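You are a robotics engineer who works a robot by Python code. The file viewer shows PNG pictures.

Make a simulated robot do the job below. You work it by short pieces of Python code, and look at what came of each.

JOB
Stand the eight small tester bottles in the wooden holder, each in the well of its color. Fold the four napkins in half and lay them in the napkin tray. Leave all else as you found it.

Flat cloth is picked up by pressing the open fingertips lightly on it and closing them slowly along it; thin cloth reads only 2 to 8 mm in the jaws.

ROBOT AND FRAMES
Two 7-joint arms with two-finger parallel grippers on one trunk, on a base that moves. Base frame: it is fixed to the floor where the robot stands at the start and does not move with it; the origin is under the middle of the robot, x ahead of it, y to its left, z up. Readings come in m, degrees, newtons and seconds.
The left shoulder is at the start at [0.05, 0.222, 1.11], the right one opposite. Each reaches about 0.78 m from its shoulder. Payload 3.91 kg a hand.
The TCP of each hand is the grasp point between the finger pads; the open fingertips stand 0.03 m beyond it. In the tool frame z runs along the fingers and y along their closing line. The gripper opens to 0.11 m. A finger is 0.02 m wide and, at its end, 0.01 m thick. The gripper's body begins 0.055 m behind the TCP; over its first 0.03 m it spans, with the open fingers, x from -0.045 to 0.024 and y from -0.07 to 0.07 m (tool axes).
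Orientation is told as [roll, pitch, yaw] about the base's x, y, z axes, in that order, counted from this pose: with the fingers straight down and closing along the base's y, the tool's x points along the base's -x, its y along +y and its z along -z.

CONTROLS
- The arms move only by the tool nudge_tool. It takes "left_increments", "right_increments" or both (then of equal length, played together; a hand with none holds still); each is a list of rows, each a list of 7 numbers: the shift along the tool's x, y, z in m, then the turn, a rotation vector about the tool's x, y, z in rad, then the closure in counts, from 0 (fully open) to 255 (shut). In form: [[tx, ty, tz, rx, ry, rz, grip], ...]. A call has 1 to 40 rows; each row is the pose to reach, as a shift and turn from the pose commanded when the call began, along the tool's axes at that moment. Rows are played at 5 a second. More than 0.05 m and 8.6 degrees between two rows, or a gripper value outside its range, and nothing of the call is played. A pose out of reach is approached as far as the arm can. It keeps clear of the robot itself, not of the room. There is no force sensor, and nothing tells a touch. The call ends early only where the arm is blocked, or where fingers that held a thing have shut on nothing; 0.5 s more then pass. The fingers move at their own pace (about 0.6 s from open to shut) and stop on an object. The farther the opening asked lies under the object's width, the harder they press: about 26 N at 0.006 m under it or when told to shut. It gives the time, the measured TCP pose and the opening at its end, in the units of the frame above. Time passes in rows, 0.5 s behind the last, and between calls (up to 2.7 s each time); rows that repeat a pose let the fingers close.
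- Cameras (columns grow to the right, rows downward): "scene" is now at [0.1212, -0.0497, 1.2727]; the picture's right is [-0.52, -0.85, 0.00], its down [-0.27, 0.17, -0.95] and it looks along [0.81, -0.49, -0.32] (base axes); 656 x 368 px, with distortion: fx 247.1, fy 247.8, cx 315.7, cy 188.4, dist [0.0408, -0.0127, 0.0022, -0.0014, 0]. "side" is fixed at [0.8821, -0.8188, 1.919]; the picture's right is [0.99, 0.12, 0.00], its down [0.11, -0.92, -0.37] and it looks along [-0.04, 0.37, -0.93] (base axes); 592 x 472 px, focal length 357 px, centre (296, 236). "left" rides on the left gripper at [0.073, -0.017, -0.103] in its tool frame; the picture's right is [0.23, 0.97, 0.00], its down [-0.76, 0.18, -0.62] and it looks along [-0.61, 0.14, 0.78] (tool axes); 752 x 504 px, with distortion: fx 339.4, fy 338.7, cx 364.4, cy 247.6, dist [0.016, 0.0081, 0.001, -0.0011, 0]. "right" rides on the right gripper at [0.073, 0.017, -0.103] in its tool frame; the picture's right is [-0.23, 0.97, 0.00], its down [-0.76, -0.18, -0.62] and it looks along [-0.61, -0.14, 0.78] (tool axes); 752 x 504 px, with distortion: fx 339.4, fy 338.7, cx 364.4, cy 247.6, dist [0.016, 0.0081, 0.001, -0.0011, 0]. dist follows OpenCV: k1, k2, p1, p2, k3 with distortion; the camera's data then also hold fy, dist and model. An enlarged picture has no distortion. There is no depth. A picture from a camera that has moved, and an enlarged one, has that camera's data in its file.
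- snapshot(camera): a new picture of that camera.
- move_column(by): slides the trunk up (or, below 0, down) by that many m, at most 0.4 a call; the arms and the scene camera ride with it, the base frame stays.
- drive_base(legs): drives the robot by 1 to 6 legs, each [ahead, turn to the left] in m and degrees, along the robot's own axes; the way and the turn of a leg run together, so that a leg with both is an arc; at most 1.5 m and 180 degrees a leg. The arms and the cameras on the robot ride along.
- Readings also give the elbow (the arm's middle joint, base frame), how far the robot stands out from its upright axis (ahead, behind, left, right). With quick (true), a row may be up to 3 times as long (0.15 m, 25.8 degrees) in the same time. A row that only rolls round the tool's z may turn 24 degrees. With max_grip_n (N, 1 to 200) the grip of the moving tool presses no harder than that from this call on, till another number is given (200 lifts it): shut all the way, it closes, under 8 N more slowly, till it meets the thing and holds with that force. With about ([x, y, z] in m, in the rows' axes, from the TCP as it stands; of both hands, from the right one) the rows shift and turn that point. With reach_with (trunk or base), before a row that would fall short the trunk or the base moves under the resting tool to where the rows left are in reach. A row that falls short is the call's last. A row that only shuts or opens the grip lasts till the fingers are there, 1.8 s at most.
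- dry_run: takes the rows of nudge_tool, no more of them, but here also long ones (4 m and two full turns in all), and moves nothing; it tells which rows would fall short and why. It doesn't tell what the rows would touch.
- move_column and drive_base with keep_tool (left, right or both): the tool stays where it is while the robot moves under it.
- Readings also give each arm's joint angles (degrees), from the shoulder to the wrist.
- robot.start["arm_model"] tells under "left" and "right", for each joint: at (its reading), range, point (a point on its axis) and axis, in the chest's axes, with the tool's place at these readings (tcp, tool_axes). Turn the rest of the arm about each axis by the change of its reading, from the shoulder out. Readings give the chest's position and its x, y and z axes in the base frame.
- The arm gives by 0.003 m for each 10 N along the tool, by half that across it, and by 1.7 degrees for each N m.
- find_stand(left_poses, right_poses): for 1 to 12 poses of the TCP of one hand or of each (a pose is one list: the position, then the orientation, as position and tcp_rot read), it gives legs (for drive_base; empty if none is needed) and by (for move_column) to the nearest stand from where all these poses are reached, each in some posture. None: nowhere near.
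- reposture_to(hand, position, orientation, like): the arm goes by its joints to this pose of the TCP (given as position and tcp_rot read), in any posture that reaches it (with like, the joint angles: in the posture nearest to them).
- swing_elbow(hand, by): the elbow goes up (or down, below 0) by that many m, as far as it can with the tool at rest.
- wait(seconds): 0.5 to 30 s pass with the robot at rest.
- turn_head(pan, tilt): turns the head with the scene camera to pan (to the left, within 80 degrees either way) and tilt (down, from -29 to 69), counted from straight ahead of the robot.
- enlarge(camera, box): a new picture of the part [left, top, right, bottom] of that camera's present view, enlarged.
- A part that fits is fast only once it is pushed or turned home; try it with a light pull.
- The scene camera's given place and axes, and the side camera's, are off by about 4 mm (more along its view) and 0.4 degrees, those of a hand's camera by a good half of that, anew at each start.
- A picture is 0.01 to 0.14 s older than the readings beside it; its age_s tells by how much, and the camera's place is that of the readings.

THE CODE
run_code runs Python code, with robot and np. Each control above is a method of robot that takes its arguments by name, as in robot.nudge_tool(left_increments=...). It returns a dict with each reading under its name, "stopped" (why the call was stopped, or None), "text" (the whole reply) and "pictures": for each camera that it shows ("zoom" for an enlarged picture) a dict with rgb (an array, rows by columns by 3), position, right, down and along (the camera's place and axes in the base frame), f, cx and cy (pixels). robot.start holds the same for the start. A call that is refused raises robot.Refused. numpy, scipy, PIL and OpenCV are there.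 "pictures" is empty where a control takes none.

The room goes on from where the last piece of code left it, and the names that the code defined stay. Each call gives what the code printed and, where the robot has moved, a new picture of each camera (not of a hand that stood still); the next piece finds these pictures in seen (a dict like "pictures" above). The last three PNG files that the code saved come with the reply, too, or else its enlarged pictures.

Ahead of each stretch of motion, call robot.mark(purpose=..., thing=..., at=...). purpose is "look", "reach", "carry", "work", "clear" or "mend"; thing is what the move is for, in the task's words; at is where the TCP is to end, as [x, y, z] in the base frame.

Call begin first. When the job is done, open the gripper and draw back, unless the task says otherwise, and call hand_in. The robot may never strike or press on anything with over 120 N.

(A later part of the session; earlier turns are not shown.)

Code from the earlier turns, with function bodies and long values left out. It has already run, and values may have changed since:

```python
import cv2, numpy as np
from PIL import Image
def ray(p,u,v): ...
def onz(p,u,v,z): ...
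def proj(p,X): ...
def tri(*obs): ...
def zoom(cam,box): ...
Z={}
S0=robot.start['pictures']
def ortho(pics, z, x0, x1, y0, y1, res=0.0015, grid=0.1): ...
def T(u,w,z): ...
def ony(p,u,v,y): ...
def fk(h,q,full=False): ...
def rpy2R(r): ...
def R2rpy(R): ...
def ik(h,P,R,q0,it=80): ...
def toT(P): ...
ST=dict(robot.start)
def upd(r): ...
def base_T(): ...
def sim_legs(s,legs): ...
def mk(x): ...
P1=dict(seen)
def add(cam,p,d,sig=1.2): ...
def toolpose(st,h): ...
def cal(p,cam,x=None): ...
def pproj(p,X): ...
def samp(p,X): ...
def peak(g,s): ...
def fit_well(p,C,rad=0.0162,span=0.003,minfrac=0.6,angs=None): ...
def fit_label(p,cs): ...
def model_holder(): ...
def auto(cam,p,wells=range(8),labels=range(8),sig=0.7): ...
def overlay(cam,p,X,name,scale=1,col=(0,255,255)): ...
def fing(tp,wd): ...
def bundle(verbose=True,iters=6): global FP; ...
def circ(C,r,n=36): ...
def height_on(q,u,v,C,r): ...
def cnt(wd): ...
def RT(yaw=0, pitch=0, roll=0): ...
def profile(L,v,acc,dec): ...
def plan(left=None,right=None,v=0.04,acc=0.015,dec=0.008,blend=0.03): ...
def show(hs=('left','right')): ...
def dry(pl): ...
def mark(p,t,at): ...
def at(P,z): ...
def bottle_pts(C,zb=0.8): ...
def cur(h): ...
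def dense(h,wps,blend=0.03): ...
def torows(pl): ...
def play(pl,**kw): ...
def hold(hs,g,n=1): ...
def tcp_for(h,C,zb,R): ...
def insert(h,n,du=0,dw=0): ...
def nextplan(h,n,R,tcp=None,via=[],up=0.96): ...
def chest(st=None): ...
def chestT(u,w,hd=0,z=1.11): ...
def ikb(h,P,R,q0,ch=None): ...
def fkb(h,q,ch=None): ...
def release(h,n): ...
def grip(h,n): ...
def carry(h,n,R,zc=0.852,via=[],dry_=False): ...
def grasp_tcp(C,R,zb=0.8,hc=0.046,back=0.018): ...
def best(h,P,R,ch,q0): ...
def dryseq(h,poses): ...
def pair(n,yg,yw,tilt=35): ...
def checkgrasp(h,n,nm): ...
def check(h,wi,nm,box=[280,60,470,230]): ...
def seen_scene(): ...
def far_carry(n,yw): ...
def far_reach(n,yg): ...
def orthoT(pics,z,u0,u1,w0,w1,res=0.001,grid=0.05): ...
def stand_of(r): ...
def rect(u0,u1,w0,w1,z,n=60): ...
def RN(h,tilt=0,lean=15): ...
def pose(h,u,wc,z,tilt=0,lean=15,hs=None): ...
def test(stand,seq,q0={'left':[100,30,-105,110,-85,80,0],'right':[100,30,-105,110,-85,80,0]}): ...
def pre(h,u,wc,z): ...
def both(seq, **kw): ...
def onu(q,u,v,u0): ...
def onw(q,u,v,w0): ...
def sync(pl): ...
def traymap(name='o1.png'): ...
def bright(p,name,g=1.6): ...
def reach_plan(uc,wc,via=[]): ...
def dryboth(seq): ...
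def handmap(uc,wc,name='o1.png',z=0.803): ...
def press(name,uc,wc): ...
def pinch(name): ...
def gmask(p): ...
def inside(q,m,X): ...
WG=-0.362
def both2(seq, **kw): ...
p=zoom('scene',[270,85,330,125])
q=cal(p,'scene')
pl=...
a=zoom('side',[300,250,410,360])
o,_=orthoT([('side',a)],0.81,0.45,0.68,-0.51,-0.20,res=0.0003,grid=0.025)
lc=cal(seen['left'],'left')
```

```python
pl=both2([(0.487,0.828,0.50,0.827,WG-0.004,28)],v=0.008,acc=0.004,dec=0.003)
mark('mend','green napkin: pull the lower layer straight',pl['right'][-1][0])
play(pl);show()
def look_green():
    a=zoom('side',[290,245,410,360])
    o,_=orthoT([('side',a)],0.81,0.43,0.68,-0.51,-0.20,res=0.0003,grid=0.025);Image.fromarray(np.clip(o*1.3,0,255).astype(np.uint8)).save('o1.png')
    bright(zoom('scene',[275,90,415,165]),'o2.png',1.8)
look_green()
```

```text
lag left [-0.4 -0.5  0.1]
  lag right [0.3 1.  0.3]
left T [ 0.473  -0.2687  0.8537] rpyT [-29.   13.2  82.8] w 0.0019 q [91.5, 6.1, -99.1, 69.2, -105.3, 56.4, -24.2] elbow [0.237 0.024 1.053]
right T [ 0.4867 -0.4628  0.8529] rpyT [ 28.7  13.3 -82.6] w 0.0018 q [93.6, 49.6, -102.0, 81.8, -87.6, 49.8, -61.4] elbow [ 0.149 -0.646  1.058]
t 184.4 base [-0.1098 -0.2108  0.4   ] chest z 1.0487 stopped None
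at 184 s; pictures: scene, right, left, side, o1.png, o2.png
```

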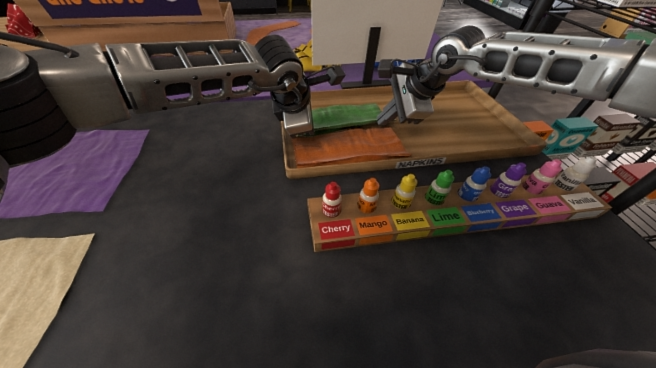

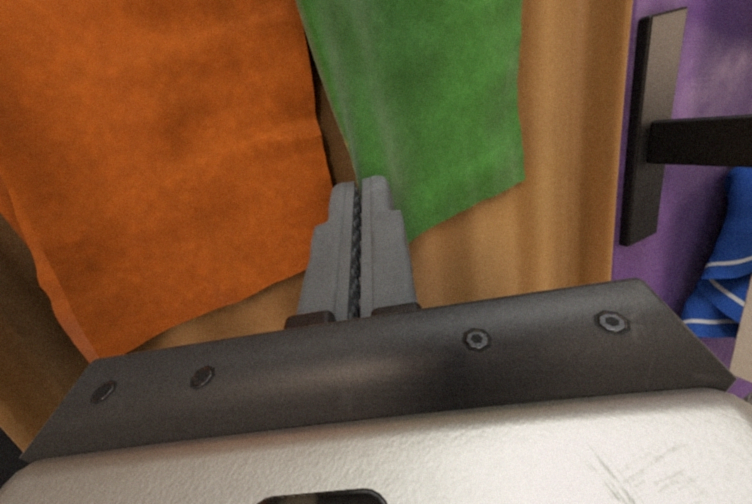

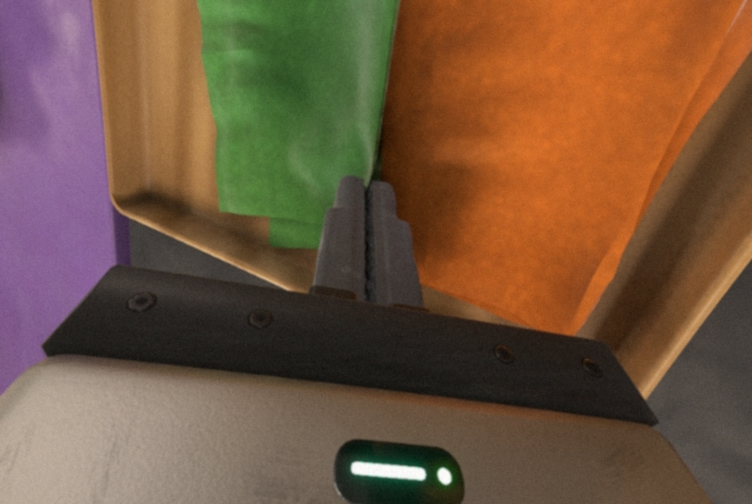

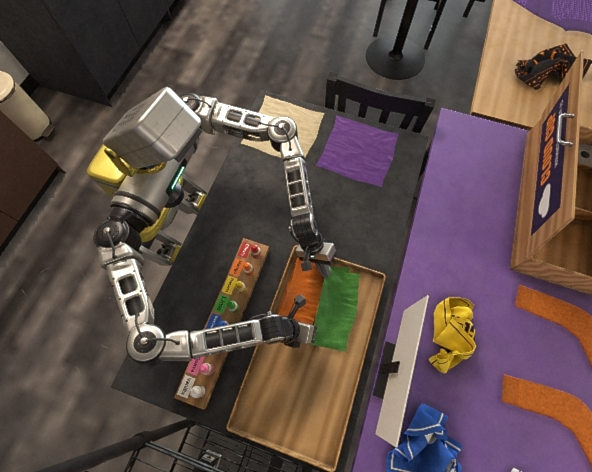

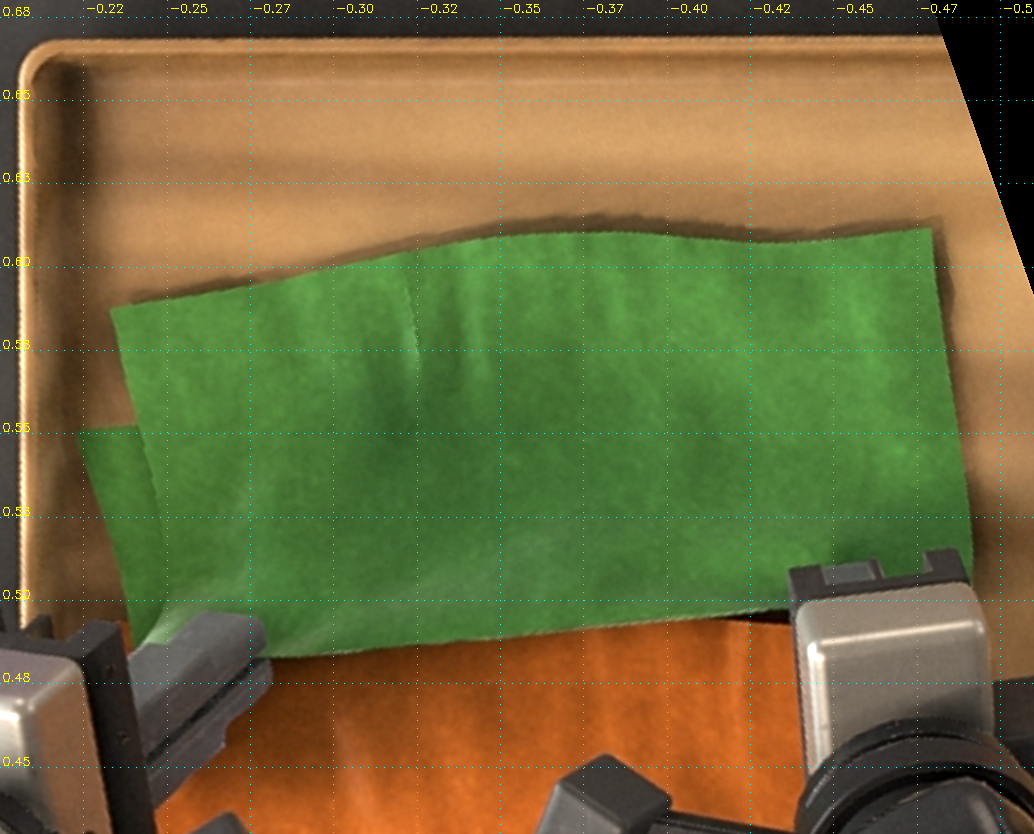

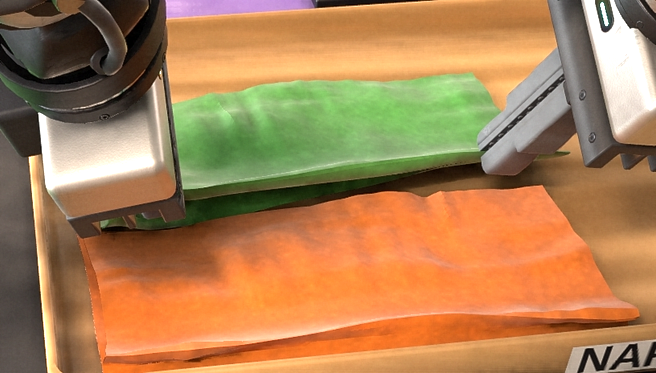

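```python
def pp(s):
    uL,zL,uR,zR,wc,tl_=s[:6];ll=s[6] if len(s)>6 else 15
    hs=np.sqrt(0.18**2-(uL-uR)**2-(zL-zR)**2)/2
    return {'left':pose('left',uL,wc,zL,tl_,ll,hs),'right':pose('right',uR,wc,zR,tl_,15,hs)}
def both3(seq,**kw):
    ps=[pp(s) for s in seq];return plan(**{h:[p[h] for p in ps] for h in('left','right')},**kw)
WG=-0.366
for uL,tl_,ll in((0.67,70,15),(0.675,74,15),(0.675,74,20),(0.68,78,20),(0.685,80,21)):
    pl=both3([(0.53,0.88,0.535,0.885,WG,38),(0.60,0.935,0.595,0.945,WG,52),(uL,0.935,0.655,0.948,WG,tl_,ll),(uL-0.002,0.905,0.652,0.92,WG,tl_-1,ll),(uL-0.01,0.895,0.645,0.91,WG,tl_-3,ll)],v=0.025)
    P,R=pp((uL,0.905,0.652,0.92,WG,tl_,ll))['left'];q,e=ikb('left',P,R,ST['left_joint angles'])
    r=robot.dry_run(**torows(pl));print(uL,tl_,ll,q.round(),round(e,4),r['text'][:200])
print([k for k in r])
```

```text
0.67 70 15 [  85.  -14. -105.   19. -136.   20.  -24.] 0.0001 every row is in reach
0.675 74 15 [  83.  -17. -105.   13. -146.   15.  -16.] 0.0001 every row is in reach
0.675 74 20 [  83.  -13. -104.   18. -143.   11.  -20.] 0.0001 every row is in reach
0.68 78 20 [  80.  -18. -104.    8. -162.    5.   -3.] 0.0016 every row is in reach
0.685 80 21 [  77.  -21.    2.    4. -161.    1. -112.] 0.0066 left hand would fall short: row 14 (row 14: joint 5 at its end (1 is at the shoulder); short by 0.01 m and 0.0 degrees; another posture of the arm reaches the last pose; with reach_with the robot look
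['stopped', 'text', 'left hand would fall short', 'pictures']
at 184 s; pictures: scene, side
```

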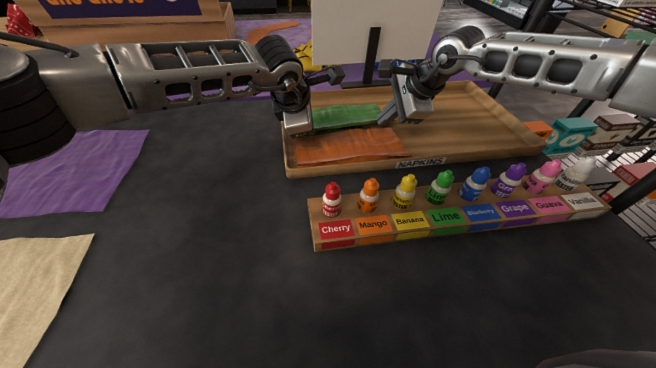

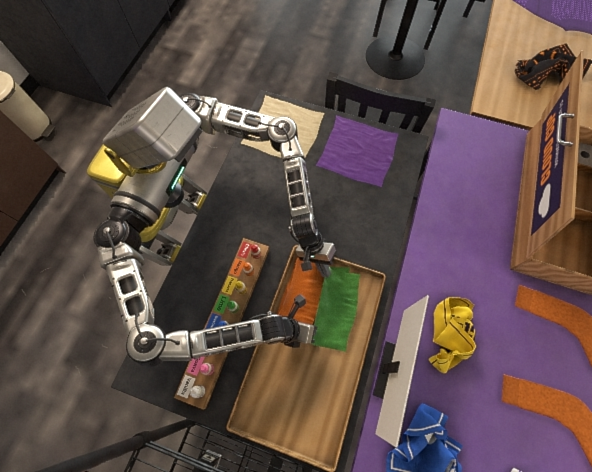

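```python
pl=both3([(0.52,0.885,0.53,0.89,WG,37),(0.59,0.94,0.59,0.95,WG,51),(0.672,0.94,0.655,0.953,WG,71,18),(0.672,0.918,0.655,0.933,WG,71,18)],v=0.022,acc=0.005,dec=0.003,blend=0.02)
r=robot.dry_run(**torows(pl));print(r['text'])
if 'every row' in r['text']:
    mark('mend','green napkin: lift it to lay it again from farther out',pl['right'][-1][0])
    play(pl);show()
    zs=zoom('scene',[275,45,385,108]);bright(zs,'o1.png',1.8);zl=zoom('left',[350,60,650,360]);bright(zl,'o2.png',1.8);zd=zoom('side',[335,258,415,370]);bright(zd,'o3.png',1.5)
```

```text
every row is in reach
  lag left [ 0.1 -0.5  0. ]
  lag right [-0.2  0.8 -0.6]
left T [ 0.6451 -0.2679  0.9273] rpyT [-71.6   5.9  73. ] w 0.0019 q [86.0, -12.1, -102.5, 21.5, -132.3, 17.2, -28.8] elbow [ 0.225 -0.07   1.023]
right T [ 0.6274 -0.4623  0.9418] rpyT [ 71.4   5.2 -75.7] w 0.0018 q [87.7, 39.3, -95.4, 62.2, -118.2, 13.5, -53.1] elbow [ 0.184 -0.606  1.036]
t 188.7 base [-0.1098 -0.2108  0.4   ] chest z 1.0479 stopped None
at 189 s; pictures: scene, right, left, side, o1.png, o2.png, o3.png
```

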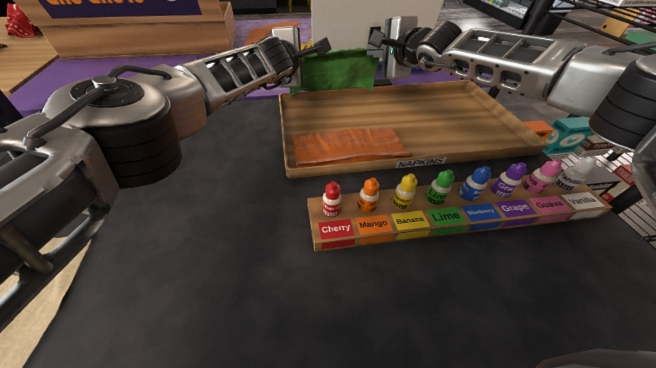

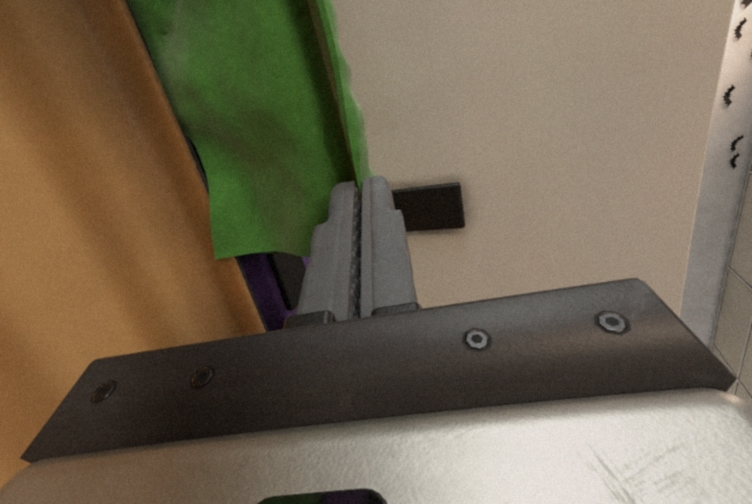

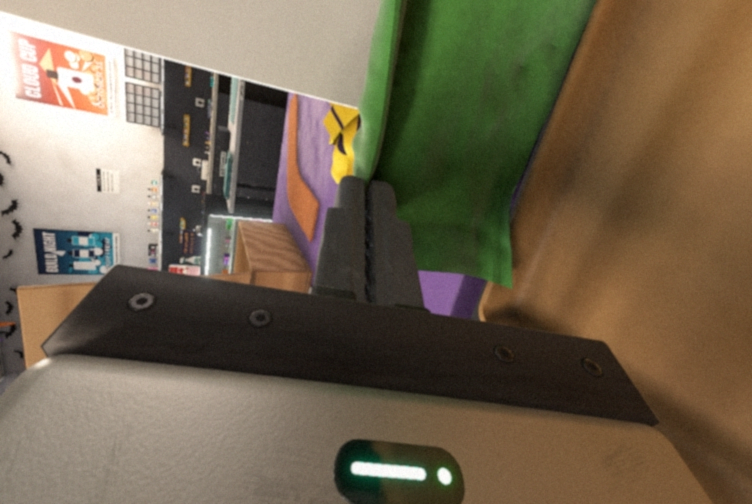

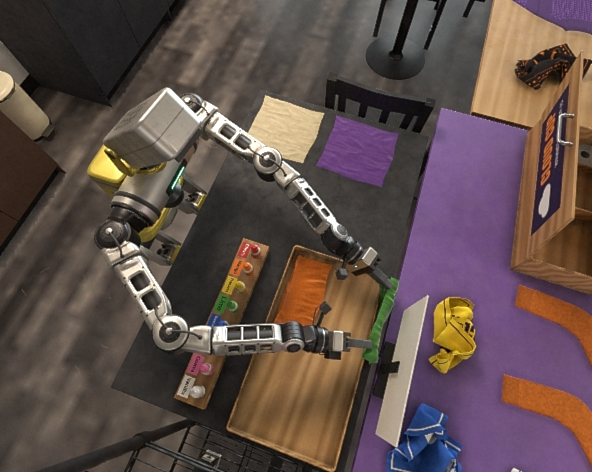

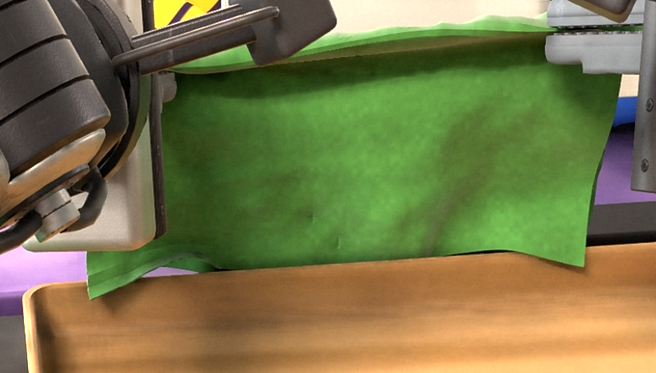

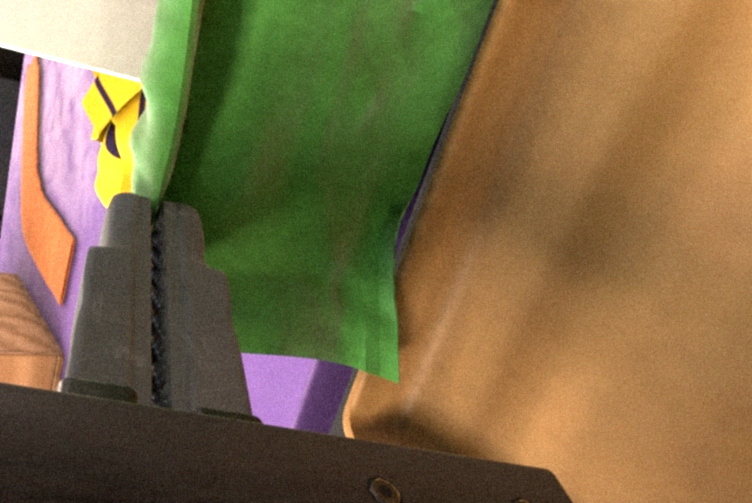

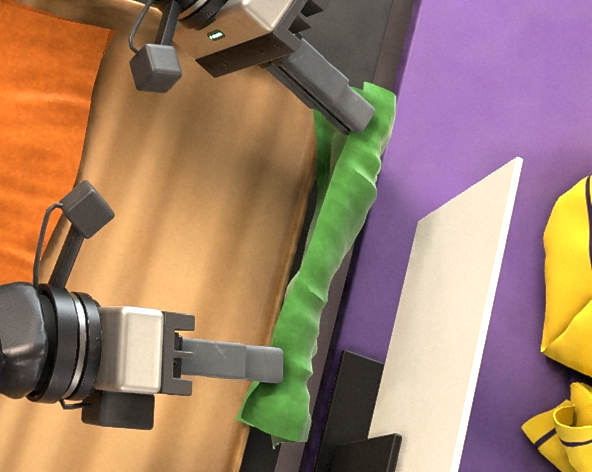

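```python
qs=cal(zs,'scene')
for a in[((qs,90,300),(cal(zl,'left'),398,382)),((qs,584,267),(cal(seen['right'],'right'),216,259))]:
    X,e=tri(*a);print('bottom corner',toT(X),e)
pl=both3([(0.66,0.903,0.645,0.918,WG,68,18),(0.64,0.897,0.63,0.91,WG,61,17),(0.60,0.893,0.595,0.90,WG,48,15),(0.58,0.888,0.577,0.893,WG,44,15)],v=0.013,acc=0.005,dec=0.004,blend=0.012)
r=robot.dry_run(**torows(pl));print(r['text'])
if 'every row' in r['text']:
    mark('carry','green napkin: lay it down in the napkin tray',pose('right',0.515,WG,0.826,32)[0])
    play(pl);show()
    zs=zoom('scene',[270,60,400,135]);bright(zs,'o1.png',1.8);zl=zoom('left',[230,60,600,330]);bright(zl,'o2.png',1.6);zd=zoom('side',[310,250,410,360]);bright(zd,'o3.png',1.4)
```

```text
bottom corner [ 0.6464 -0.2427  0.83  ] [0.0008, 0.0008]
bottom corner [ 0.6563 -0.4827  0.8243] [0.0005, 0.0005]
every row is in reach
  lag left [-0.3 -0.4  0.3]
  lag right [0.3 0.5 0.5]
left T [ 0.5595 -0.2687  0.9091] rpyT [-45.   10.6  79.2] w 0.0019 q [93.2, -0.2, -98.2, 51.5, -111.3, 47.4, -33.1] elbow [ 0.236 -0.009  1.061]
right T [ 0.5572 -0.4632  0.9143] rpyT [ 44.9  10.8 -79.4] w 0.0018 q [95.6, 44.6, -99.7, 72.4, -91.3, 40.2, -65.2] elbow [ 0.166 -0.628  1.066]
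t 192.2 base [-0.1098 -0.2108  0.4   ] chest z 1.0473 stopped None
at 192 s; pictures: scene, right, left, side, o1.png, o2.png, o3.png
```

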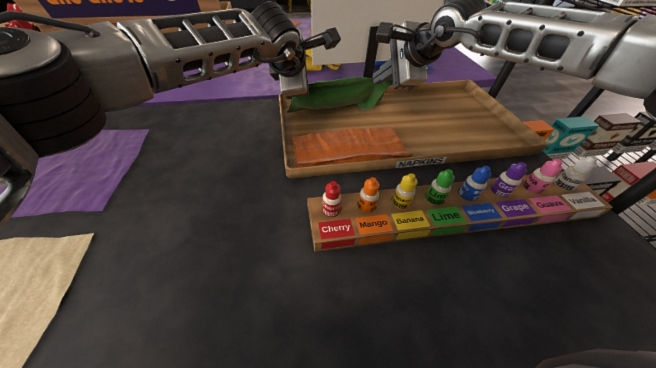

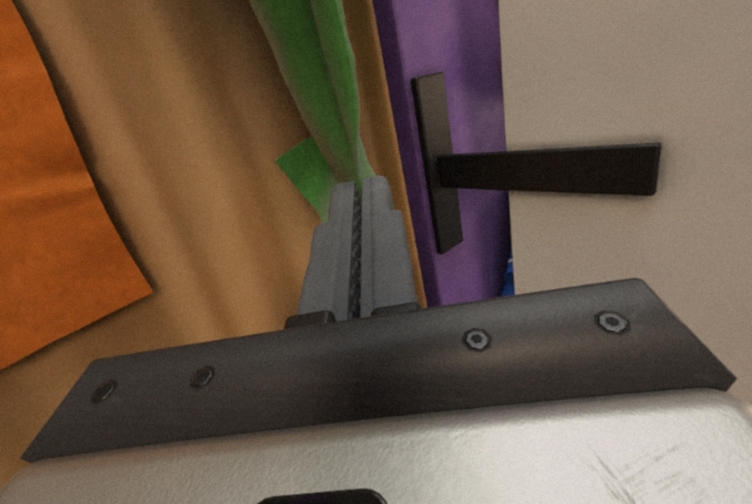

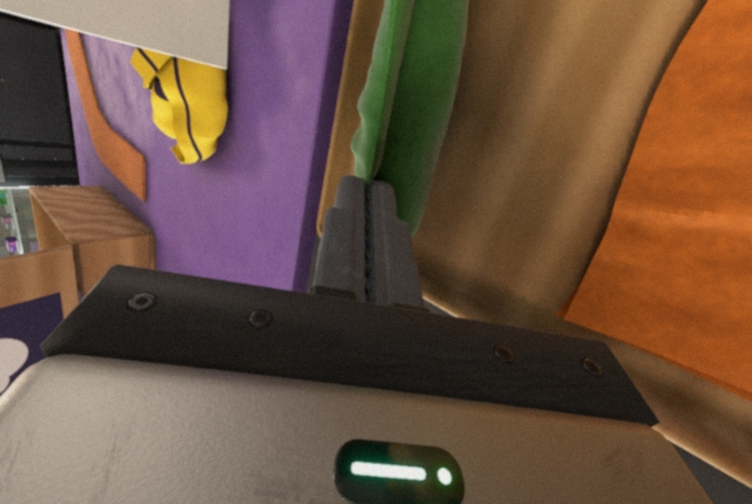

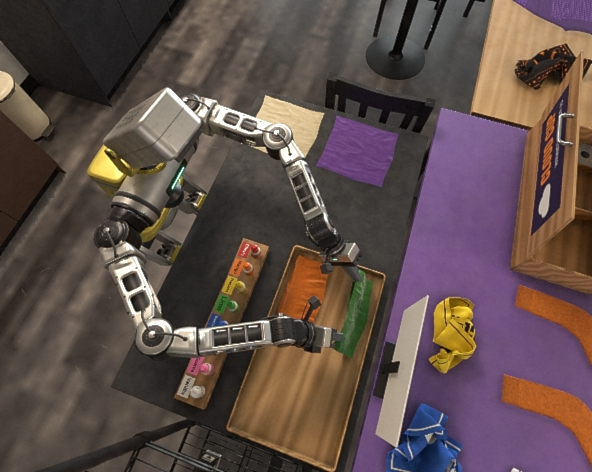

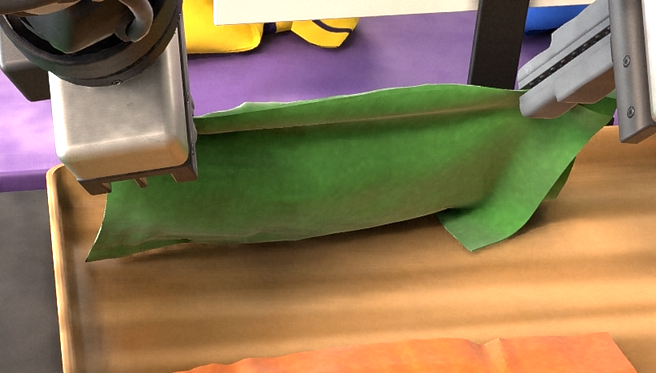

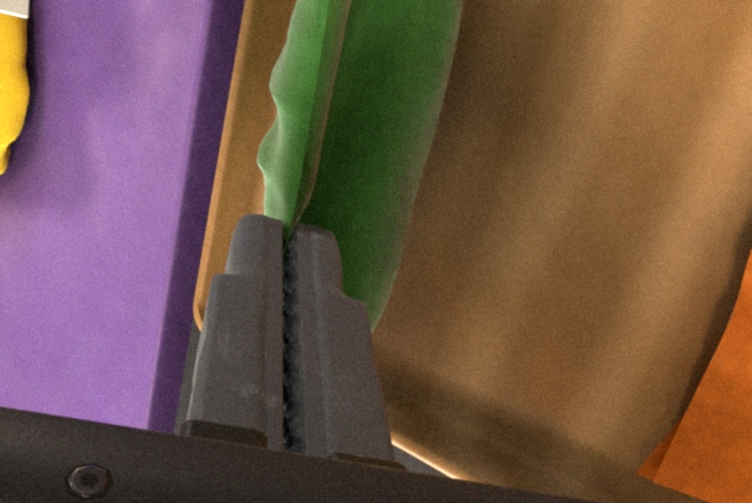

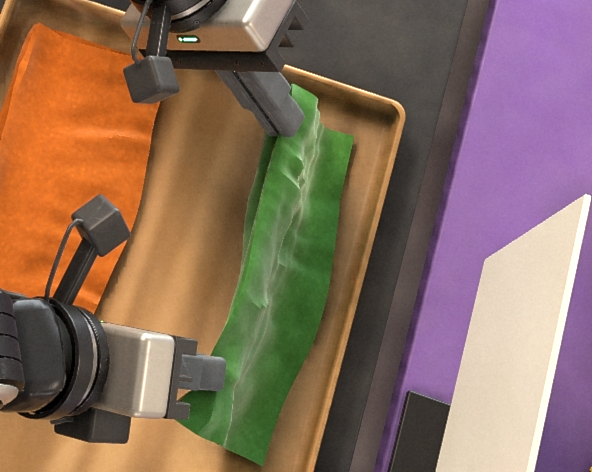

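```python
Z['sh1']=zoom('scene',[440,0,656,200]);Z['sh2']=zoom('side',[100,380,340,472])
for k in('sh1','sh2'): print(k,{a:b for a,b in Z[k].items() if a in('f','cx','cy')})
p=P1['scene'];im=cv2.resize(p['rgb'],None,fx=2,fy=2,interpolation=cv2.INTER_CUBIC);q=cal(p,'scene')
for (u_,w_) in((0.218,-0.833),(0.62,-0.833)):
    for z in np.arange(0.6,1.3,0.05):
        a=proj(q,T(u_,w_,z))[0]*2
        if np.abs(a).max()<3000: cv2.circle(im,tuple(int(v) for v in a),2,(0,255,255),-1);cv2.putText(im,'%.2f'%z,tuple(int(v) for v in a+[4,0]),0,0.4,(255,255,0),1)
Image.fromarray(im).save('o1.png');bright(Z['sh2'],'o2.png',1.8)
```

```text
sh1 {'f': 467.3, 'cx': 15.9, 'cy': 351.5}
sh2 {'f': 880.1, 'cx': 483.5, 'cy': -110.1}
at 192 s; pictures: o1.png, o2.png
```

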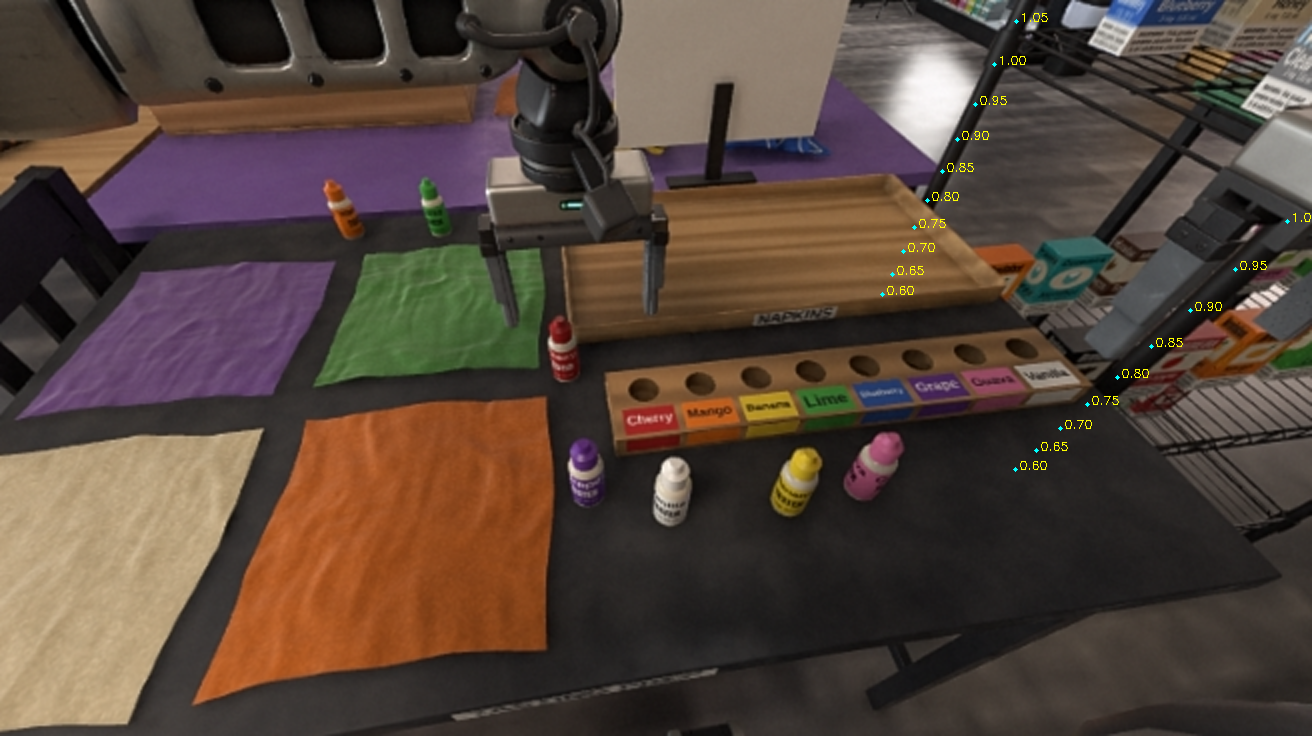

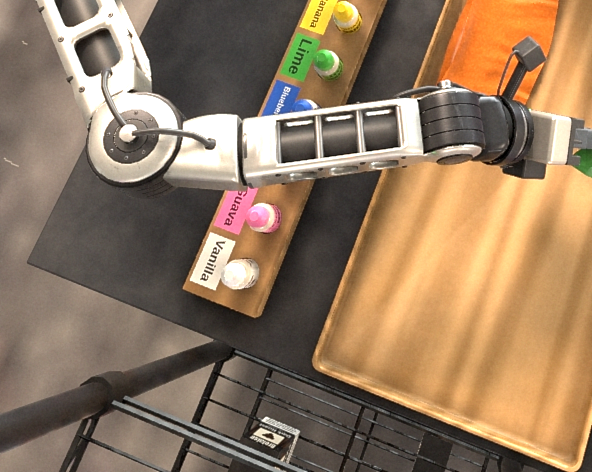

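```python
def clear(pts,tcp=None):
    A=np.array([toT(p) for p in pts]);S_,E_,W_=A[1],A[3],A[5]
    def dist(X):
        u=np.clip(X[0],0.218,0.62);return np.hypot(X[0]-u,X[1]+0.833)*(1 if (X[0]<0.218 or X[1]>-0.833) else -1)-0.0125
    c=[dist(E_)-0.055,dist(W_)-0.045]
    c+=[dist(E_+(W_-E_)*t)-0.04 for t in np.linspace(0,1,12)]+[dist(S_+(E_-S_)*t)-0.05 for t in np.linspace(0,1,8)]
    return min(c)
def swivel(h,P,R,q,ch,dz):
    q=np.array(q,float);z0=fkb(h,q,ch)[2][3][2]
    for it in range(200):
        p,Rt,pts,axs=fk(h,q,True);J=np.r_[np.cross(axs,p-pts).T,axs.T];n=np.linalg.svd(J)[2][-1]
        ez=fk(h,q+n,True)[2][3][2]-pts[3][2];z=fkb(h,q,ch)[2][3][2]
        if abs(z-z0-dz)<0.004: break
        q2,e=ikb(h,P,R,q+n*np.sign(ez*(z0+dz-z))*1.5,ch)
        if e>0.001 or np.abs(q2-q).max()<0.2: break
        q=q2
    return q
def simB(stand,wc,lr,ll,dz,seq=[(0.60,0.93,50),(0.53,0.885,40),(0.46,0.85,28),(0.393,0.82,18)]):
    ch=chestT(*stand);out=[]
    q=np.array(ST['right_joint angles']);ql=np.array(ST['left_joint angles'])
    for i,(u,z,tl_) in enumerate(seq):
        P,R=pose('right',u,wc,z,tl_,lr);q,e=ikb('right',P,R,q,ch)
        if i==0 and dz: q=swivel('right',P,R,q,ch,dz)
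        pts=fkb('right',q,ch)[2]
        P,R=pose('left',u,wc,z,tl_,ll);ql,el=ikb('left',P,R,ql,ch)
        print('   u',u,'R err %.3f'%e,q.round().astype(int).tolist(),'elbow',toT(pts[3]).round(2),'clear %.3f'%clear(pts),'| L err %.3f'%el,ql.round().astype(int).tolist()[:4])
for stand,lr,ll,dz in [((-0.118,-0.385,0,1.047),15,15,0),((-0.118,-0.385,0,1.047),3,27,0),((-0.118,-0.385,0,1.047),3,27,0.09),((-0.118,-0.36,0,1.047),3,27,0.09),((-0.14,-0.37,-6,1.047),3,27,0.09),((-0.118,-0.385,0,1.047),12,20,0.1)]:
    print(stand,lr,ll,dz);simB(stand,-0.622,lr,ll,dz)
```

```text
(-0.118, -0.385, 0, 1.047) 15 15 0
   u 0.6 R err 0.000 [94, 46, -93, 58, -79, 40, -89] elbow [ 0.15 -0.81  1.06] clear -0.018 | L err 0.010 [92, -21, -90, 21]
   u 0.53 R err 0.000 [95, 56, -98, 75, -83, 45, -78] elbow [ 0.11 -0.84  1.06] clear -0.035 | L err 0.000 [91, -12, -92, 45]
   u 0.46 R err 0.000 [96, 62, -101, 85, -82, 54, -73] elbow [ 0.09 -0.86  1.06] clear -0.037 | L err 0.000 [89, -7, -91, 59]
   u 0.393 R err 0.000 [97, 68, -103, 94, -81, 60, -69] elbow [ 0.06 -0.88  1.06] clear -0.033 | L err 0.000 [86, -4, -90, 69]
(-0.118, -0.385, 0, 1.047) 3 27 0
   u 0.6 R err 0.000 [100, 45, -103, 66, -101, 40, -62] elbow [ 0.15 -0.8   1.08] clear -0.006 | L err 0.000 [90, -18, -87, 20]
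   u 0.53 R err 0.000 [101, 53, -106, 81, -101, 48, -56] elbow [ 0.12 -0.83  1.08] clear -0.016 | L err 0.000 [91, -4, -94, 52]
   u 0.46 R err 0.000 [102, 59, -108, 91, -97, 58, -56] elbow [ 0.1  -0.85  1.08] clear -0.015 | L err 0.000 [90, 1, -94, 66]
   u 0.393 R err 0.000 [103, 64, -110, 99, -94, 64, -54] elbow [ 0.08 -0.87  1.07] clear -0.010 | L err 0.000 [88, 4, -95, 77]
(-0.118, -0.385, 0, 1.047) 3 27 0.09
   u 0.6 R err 0.000 [120, 34, -147, 66, -66, 21, -67] elbow [ 0.16 -0.76  1.16] clear 0.023 | L err 0.000 [90, -18, -87, 20]
   u 0.53 R err 0.000 [123, 42, -145, 81, -79, 29, -56] elbow [ 0.13 -0.8   1.16] clear 0.004 | L err 0.000 [91, -4, -94, 52]
   u 0.46 R err 0.000 [126, 48, -145, 91, -79, 40, -57] elbow [ 0.11 -0.82  1.16] clear -0.002 | L err 0.000 [90, 1, -94, 66]
   u 0.393 R err 0.000 [127, 54, -145, 99, -80, 48, -55] elbow [ 0.09 -0.84  1.15] clear -0.002 | L err 0.000 [88, 4, -95, 77]
(-0.118, -0.36, 0, 1.047) 3 27 0.09
   u 0.6 R err 0.000 [119, 36, -145, 63, -61, 22, -75] elbow [ 0.16 -0.75  1.15] clear 0.036 | L err 0.009 [91, -21, -90, 17]
   u 0.53 R err 0.000 [123, 45, -145, 79, -75, 29, -64] elbow [ 0.12 -0.78  1.15] clear 0.017 | L err 0.000 [91, -10, -96, 45]
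   u 0.46 R err 0.000 [126, 51, -145, 88, -77, 40, -62] elbow [ 0.1  -0.81  1.15] clear 0.009 | L err 0.000 [91, -5, -97, 60]
   u 0.393 R err 0.000 [127, 57, -145, 97, -79, 49, -60] elbow [ 0.08 -0.83  1.14] clear 0.008 | L err 0.000 [89, -1, -97, 72]
(-0.14, -0.37, -6, 1.047) 3 27 0.09
   u 0.6 R err 0.000 [110, 19, -149, 42, -29, 25, -97] elbow [ 0.15 -0.71  1.13] clear 0.052 | L err 0.000 [90, -17, -85, 11]
   u 0.53 R err 0.000 [116, 28, -145, 64, -54, 28, -77] elbow [ 0.12 -0.75  1.15] clear 0.038 | L err 0.000 [91, 0, -94, 50]
   u 0.46 R err 0.000 [120, 34, -145, 76, -61, 37, -71] elbow [ 0.1  -0.78  1.16] clear 0.028 | L err 0.000 [90, 5, -94, 64]
   u 0.393 R err 0.000 [121, 40, -145, 86, -65, 44, -67] elbow [ 0.08 -0.8   1.16] clear 0.022 | L err 0.000 [88, 8, -94, 75]
(-0.118, -0.385, 0, 1.047) 12 20 0.1
   u 0.6 R err 0.000 [118, 36, -145, 61, -32, 22, -103] elbow [ 0.16 -0.77  1.15] clear 0.010 | L err 0.003 [92, -21, -90, 18]
   u 0.53 R err 0.000 [122, 45, -145, 77, -54, 27, -83] elbow [ 0.13 -0.81  1.15] clear -0.010 | L err 0.000 [92, -9, -95, 49]
   u 0.46 R err 0.000 [125, 52, -145, 87, -62, 37, -75] elbow [ 0.1  -0.83  1.14] clear -0.018 | L err 0.000 [90, -4, -94, 62]
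   u 0.393 R err 0.000 [126, 58, -145, 96, -68, 45, -70] elbow [ 0.08 -0.85  1.13] clear -0.020 | L err 0.000 [88, -1, -93, 73]
at 192 s; pictures: none, as the robot has not moved
```

```python
a=zoom('side',[340,230,480,440])
o,_=orthoT([('side',a)],0.81,0.60,0.85,-0.70,-0.05,res=0.0007,grid=0.05);Image.fromarray(np.clip(o*1.4,0,255).astype(np.uint8)).save('o1.png')
sd=cal(S0['side'],'side');s0=cal(S0['scene'],'scene')
for nm,a_,b_ in[('board top-left',(427.5,296),(294,147)),('board bottom-left',(405,312),(297,186))]:
    X,e=tri((sd,*a_),(s0,*b_));print(nm,toT(X),e)
A1=[(0.585,0.925,0.583,0.935,WG,47),(0.61,0.95,0.61,0.958,-0.34,54,16),(0.695,0.945,0.685,0.955,-0.268,72,15),(0.703,0.925,0.688,0.937,-0.268,74,14),(0.703,0.903,0.688,0.918,-0.268,74,14)]
A2=[(0.690,0.900,0.686,0.916,-0.315,73,16),(0.674,0.899,0.683,0.915,-0.362,72,18)]
A3=[(0.65,0.896,0.655,0.908,-0.363,64,17),(0.625,0.885,0.628,0.893,-0.363,56,16),(0.605,0.866,0.606,0.871,-0.363,49),(0.588,0.85,0.588,0.853,-0.363,44),(0.568,0.84,0.568,0.841,-0.363,40),(0.535,0.826,0.535,0.826,-0.363,34)]
q=ST['left_joint angles']
for s in A1+A2+A3:
    P,R=pp(s)['left'];q,e=ikb('left',P,R,q);print(s,q.round(),round(e,4))
print(robot.dry_run(**torows(both3(A1+A2+A3,v=0.03)))['text'])
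```

```text
board top-left [ 0.7361 -0.3169  1.0712] [0.0022, 0.0022]
board bottom-left [ 0.7373 -0.3232  0.8735] [0.0018, 0.0018]
(0.585, 0.925, 0.583, 0.935, -0.366, 47) [  96.    0.  -98.   53. -112.   48.  -32.] 0.0
(0.61, 0.95, 0.61, 0.958, -0.34, 54, 16) [  97.    4.  -98.   54. -117.   42.  -32.] 0.0
(0.695, 0.945, 0.685, 0.955, -0.268, 72, 15) [  90.    3. -102.   34. -133.   18.  -29.] 0.0001
(0.703, 0.925, 0.688, 0.937, -0.268, 74, 14) [  86.   -1. -101.   27. -141.   14.  -25.] 0.0001
(0.703, 0.903, 0.688, 0.918, -0.268, 74, 14) [  83.   -3. -101.   23. -144.   12.  -22.] 0.0001
(0.69, 0.9, 0.686, 0.916, -0.315, 73, 16) [  83.   -7. -100.   21. -143.   13.  -23.] 0.0001
(0.674, 0.899, 0.683, 0.915, -0.362, 72, 18) [  83.  -13. -100.   19. -141.   15.  -24.] 0.0002
(0.65, 0.896, 0.655, 0.908, -0.363, 64, 17) [  87.   -6.  -99.   36. -134.   27.  -27.] 0.0001
(0.625, 0.885, 0.628, 0.893, -0.363, 56, 16) [  88.   -3.  -98.   43. -126.   36.  -30.] 0.0002
(0.605, 0.866, 0.606, 0.871, -0.363, 49) [  88.   -2.  -97.   45. -119.   41.  -33.] 0.0
(0.588, 0.85, 0.588, 0.853, -0.363, 44) [  88.   -1.  -96.   47. -116.   45.  -35.] 0.0
(0.568, 0.84, 0.568, 0.841, -0.363, 40) [  88.    0.  -96.   52. -114.   48.  -33.] 0.0
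(0.535, 0.826, 0.535, 0.826, -0.363, 34) [  87.    3.  -95.   58. -111.   53.  -31.] 0.0
every row is in reach
at 192 s; pictures: scene, side, o1.png
```

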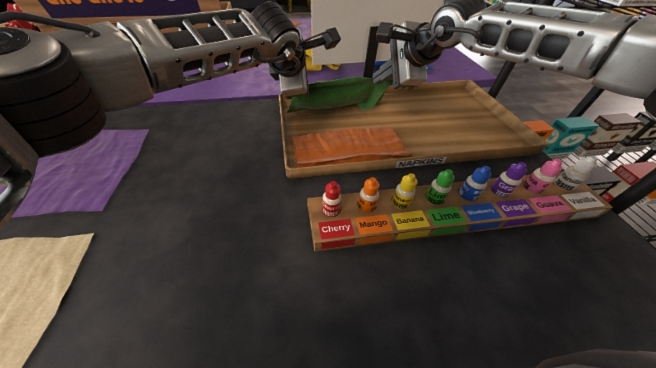

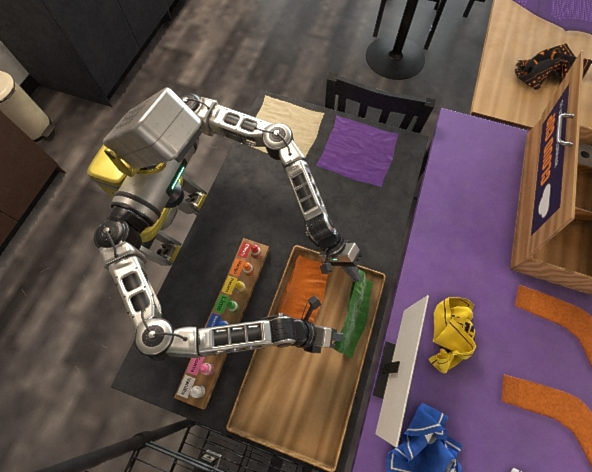

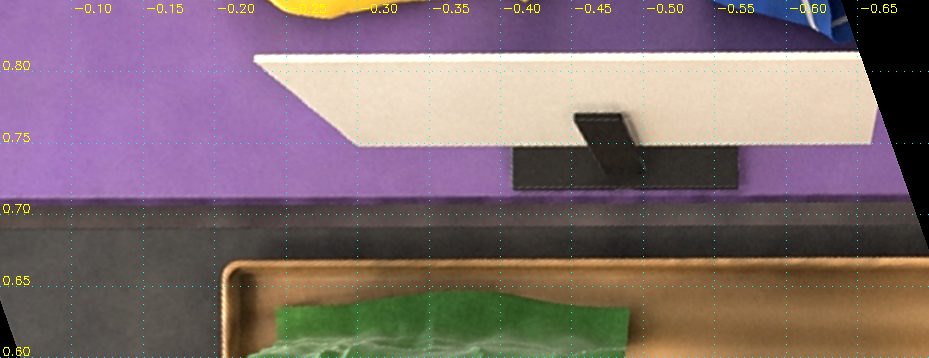

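```python
pl=both3(A1,v=0.022,acc=0.005,dec=0.003,blend=0.02)
mark('mend','green napkin: hang its lower edge behind the far rim',pl['right'][-1][0])
play(pl);show()
zs=zoom('scene',[225,40,365,120]);bright(zs,'o1.png',1.8);zl=zoom('left',[350,0,700,360]);bright(zl,'o2.png',1.8);zd=zoom('side',[345,225,435,345]);bright(zd,'o3.png',1.5)
```

```text
lag left [-0.4 -0.4  0.2]
  lag right [-0.4  1.1 -0.6]
left T [ 0.6746 -0.1718  0.9112] rpyT [-74.5   3.9  76.4] w 0.0019 q [83.0, -2.6, -98.8, 22.9, -145.2, 11.9, -23.4] elbow [ 0.233 -0.022  1.009]
right T [ 0.6597 -0.3641  0.9254] rpyT [ 74.6   4.3 -75.4] w 0.0018 q [82.2, 22.5, -89.4, 49.6, -145.3, 14.6, -32.0] elbow [ 0.221 -0.528  1.01 ]
t 196.0 base [-0.1098 -0.2108  0.4   ] chest z 1.0478 stopped None
at 196 s; pictures: scene, right, left, side, o1.png, o2.png, o3.png
```

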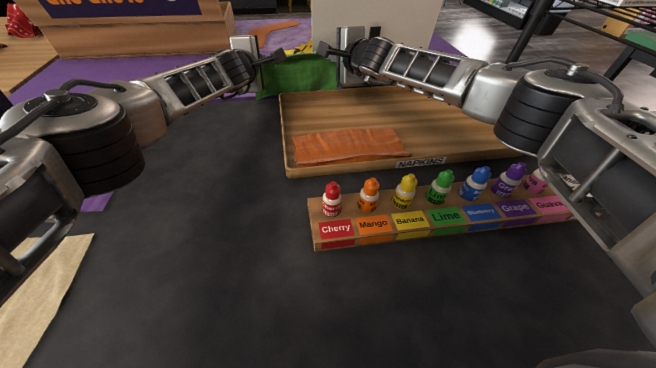

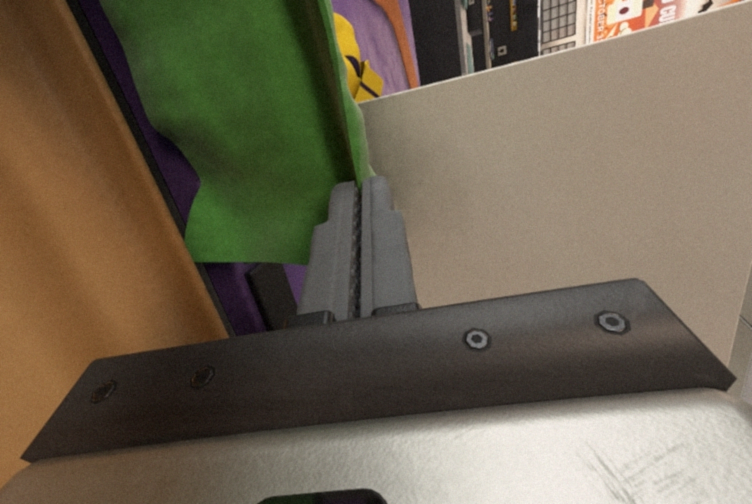

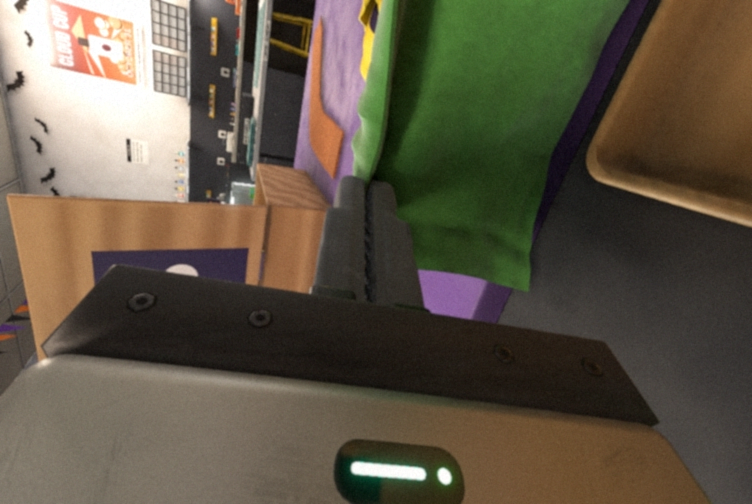

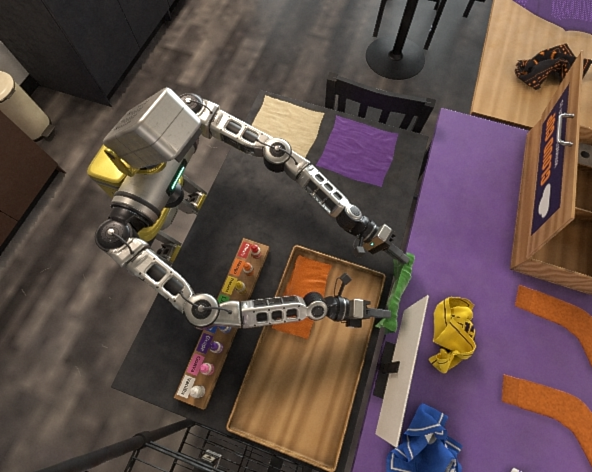

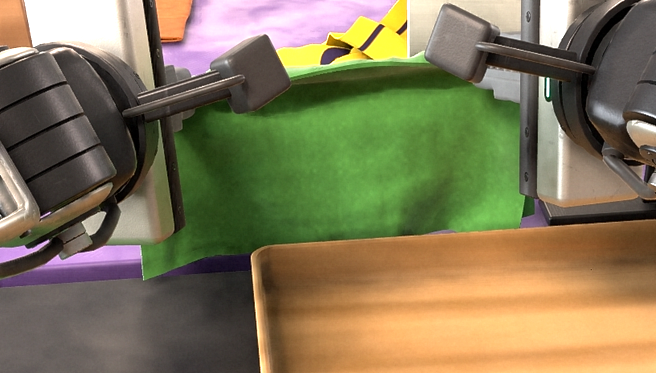

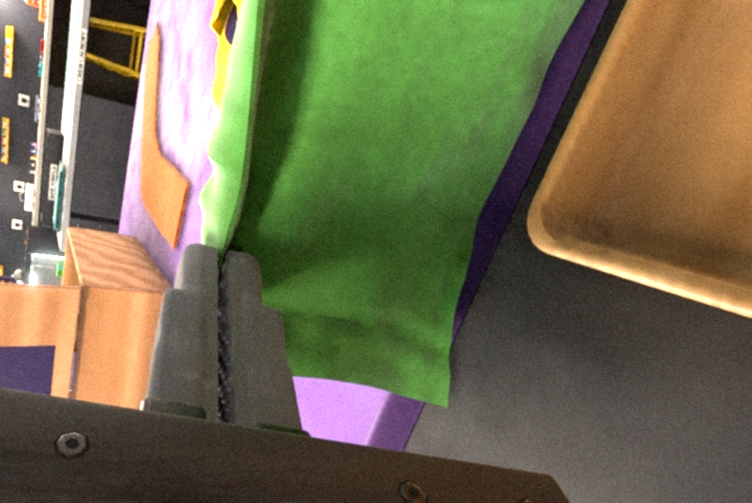

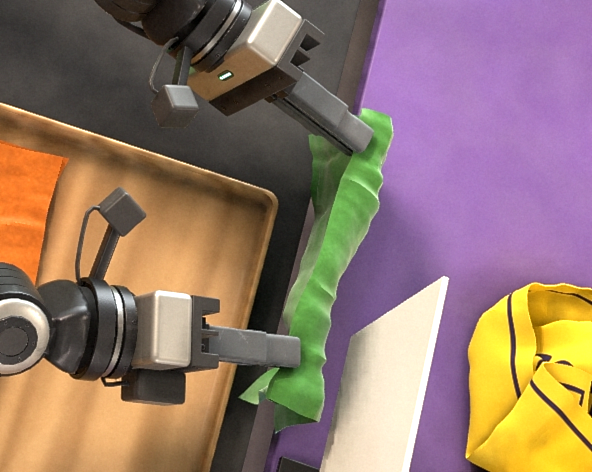

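```python
qs=cal(zs,'scene');qd=cal(zd,'side')
X,e=tri((qs,143,280),(cal(zl,'left'),449,407),(qd,310,135));print('left corner',toT(X),e)
X,e=tri((cal(seen['right'],'right'),193,262),(qd,238,397));print('right corner',toT(X),e)
zr=zoom('right',[110,150,290,290]);bright(zr,'o1.png',2.2)
```

```text
left corner [ 0.6784 -0.1448  0.805 ] [0.0009, 0.0019, 0.0012]
right corner [ 0.6754 -0.3771  0.8156] [0.0003, 0.0003]
at 196 s; pictures: o1.png
```

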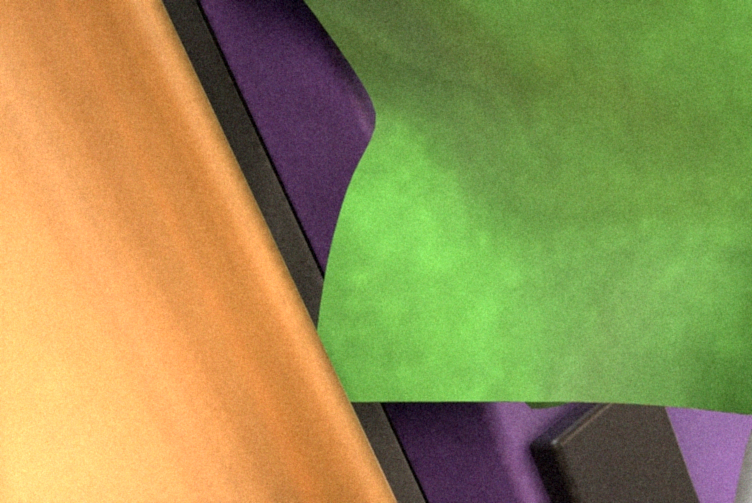

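```python
A2=[(0.692,0.901,0.688,0.916,-0.315,73,16),(0.675,0.899,0.686,0.914,-0.365,72,18)]
A3=[(0.65,0.894,0.657,0.905,-0.367,64,17),(0.625,0.882,0.629,0.890,-0.367,56,16),(0.607,0.866,0.608,0.871,-0.366,49)]
pl=both3(A2+A3,v=0.013,acc=0.004,dec=0.003,blend=0.012)
r=robot.dry_run(**torows(pl));print(r['text'])
if 'every row' in r['text']:
    mark('carry','green napkin: draw it over the far rim into the tray',pl['right'][-1][0])
    play(pl);show()
    zs=zoom('scene',[265,55,405,135]);bright(zs,'o1.png',1.8);zl=zoom('left',[230,30,600,330]);bright(zl,'o2.png',1.6);zd=zoom('side',[320,250,420,365]);bright(zd,'o3.png',1.4)
```

```text
every row is in reach
  lag left [-0.3 -0.2  0.3]
  lag right [-0.5  1.  -0. ]
left T [ 0.5848 -0.2685  0.8853] rpyT [-50.1   9.7  78.4] w 0.0019 q [87.3, -3.3, -95.3, 43.3, -119.8, 41.5, -34.9] elbow [ 0.234 -0.026  1.032]
right T [ 0.5857 -0.4627  0.89  ] rpyT [ 50.2   9.8 -78.4] w 0.0018 q [76.7, 40.2, -73.1, 65.5, -107.3, 42.5, -71.3] elbow [ 0.176 -0.611  0.999]
t 201.5 base [-0.1098 -0.2108  0.4   ] chest z 1.0481 stopped None
at 202 s; pictures: scene, right, left, side, o1.png, o2.png, o3.png
```

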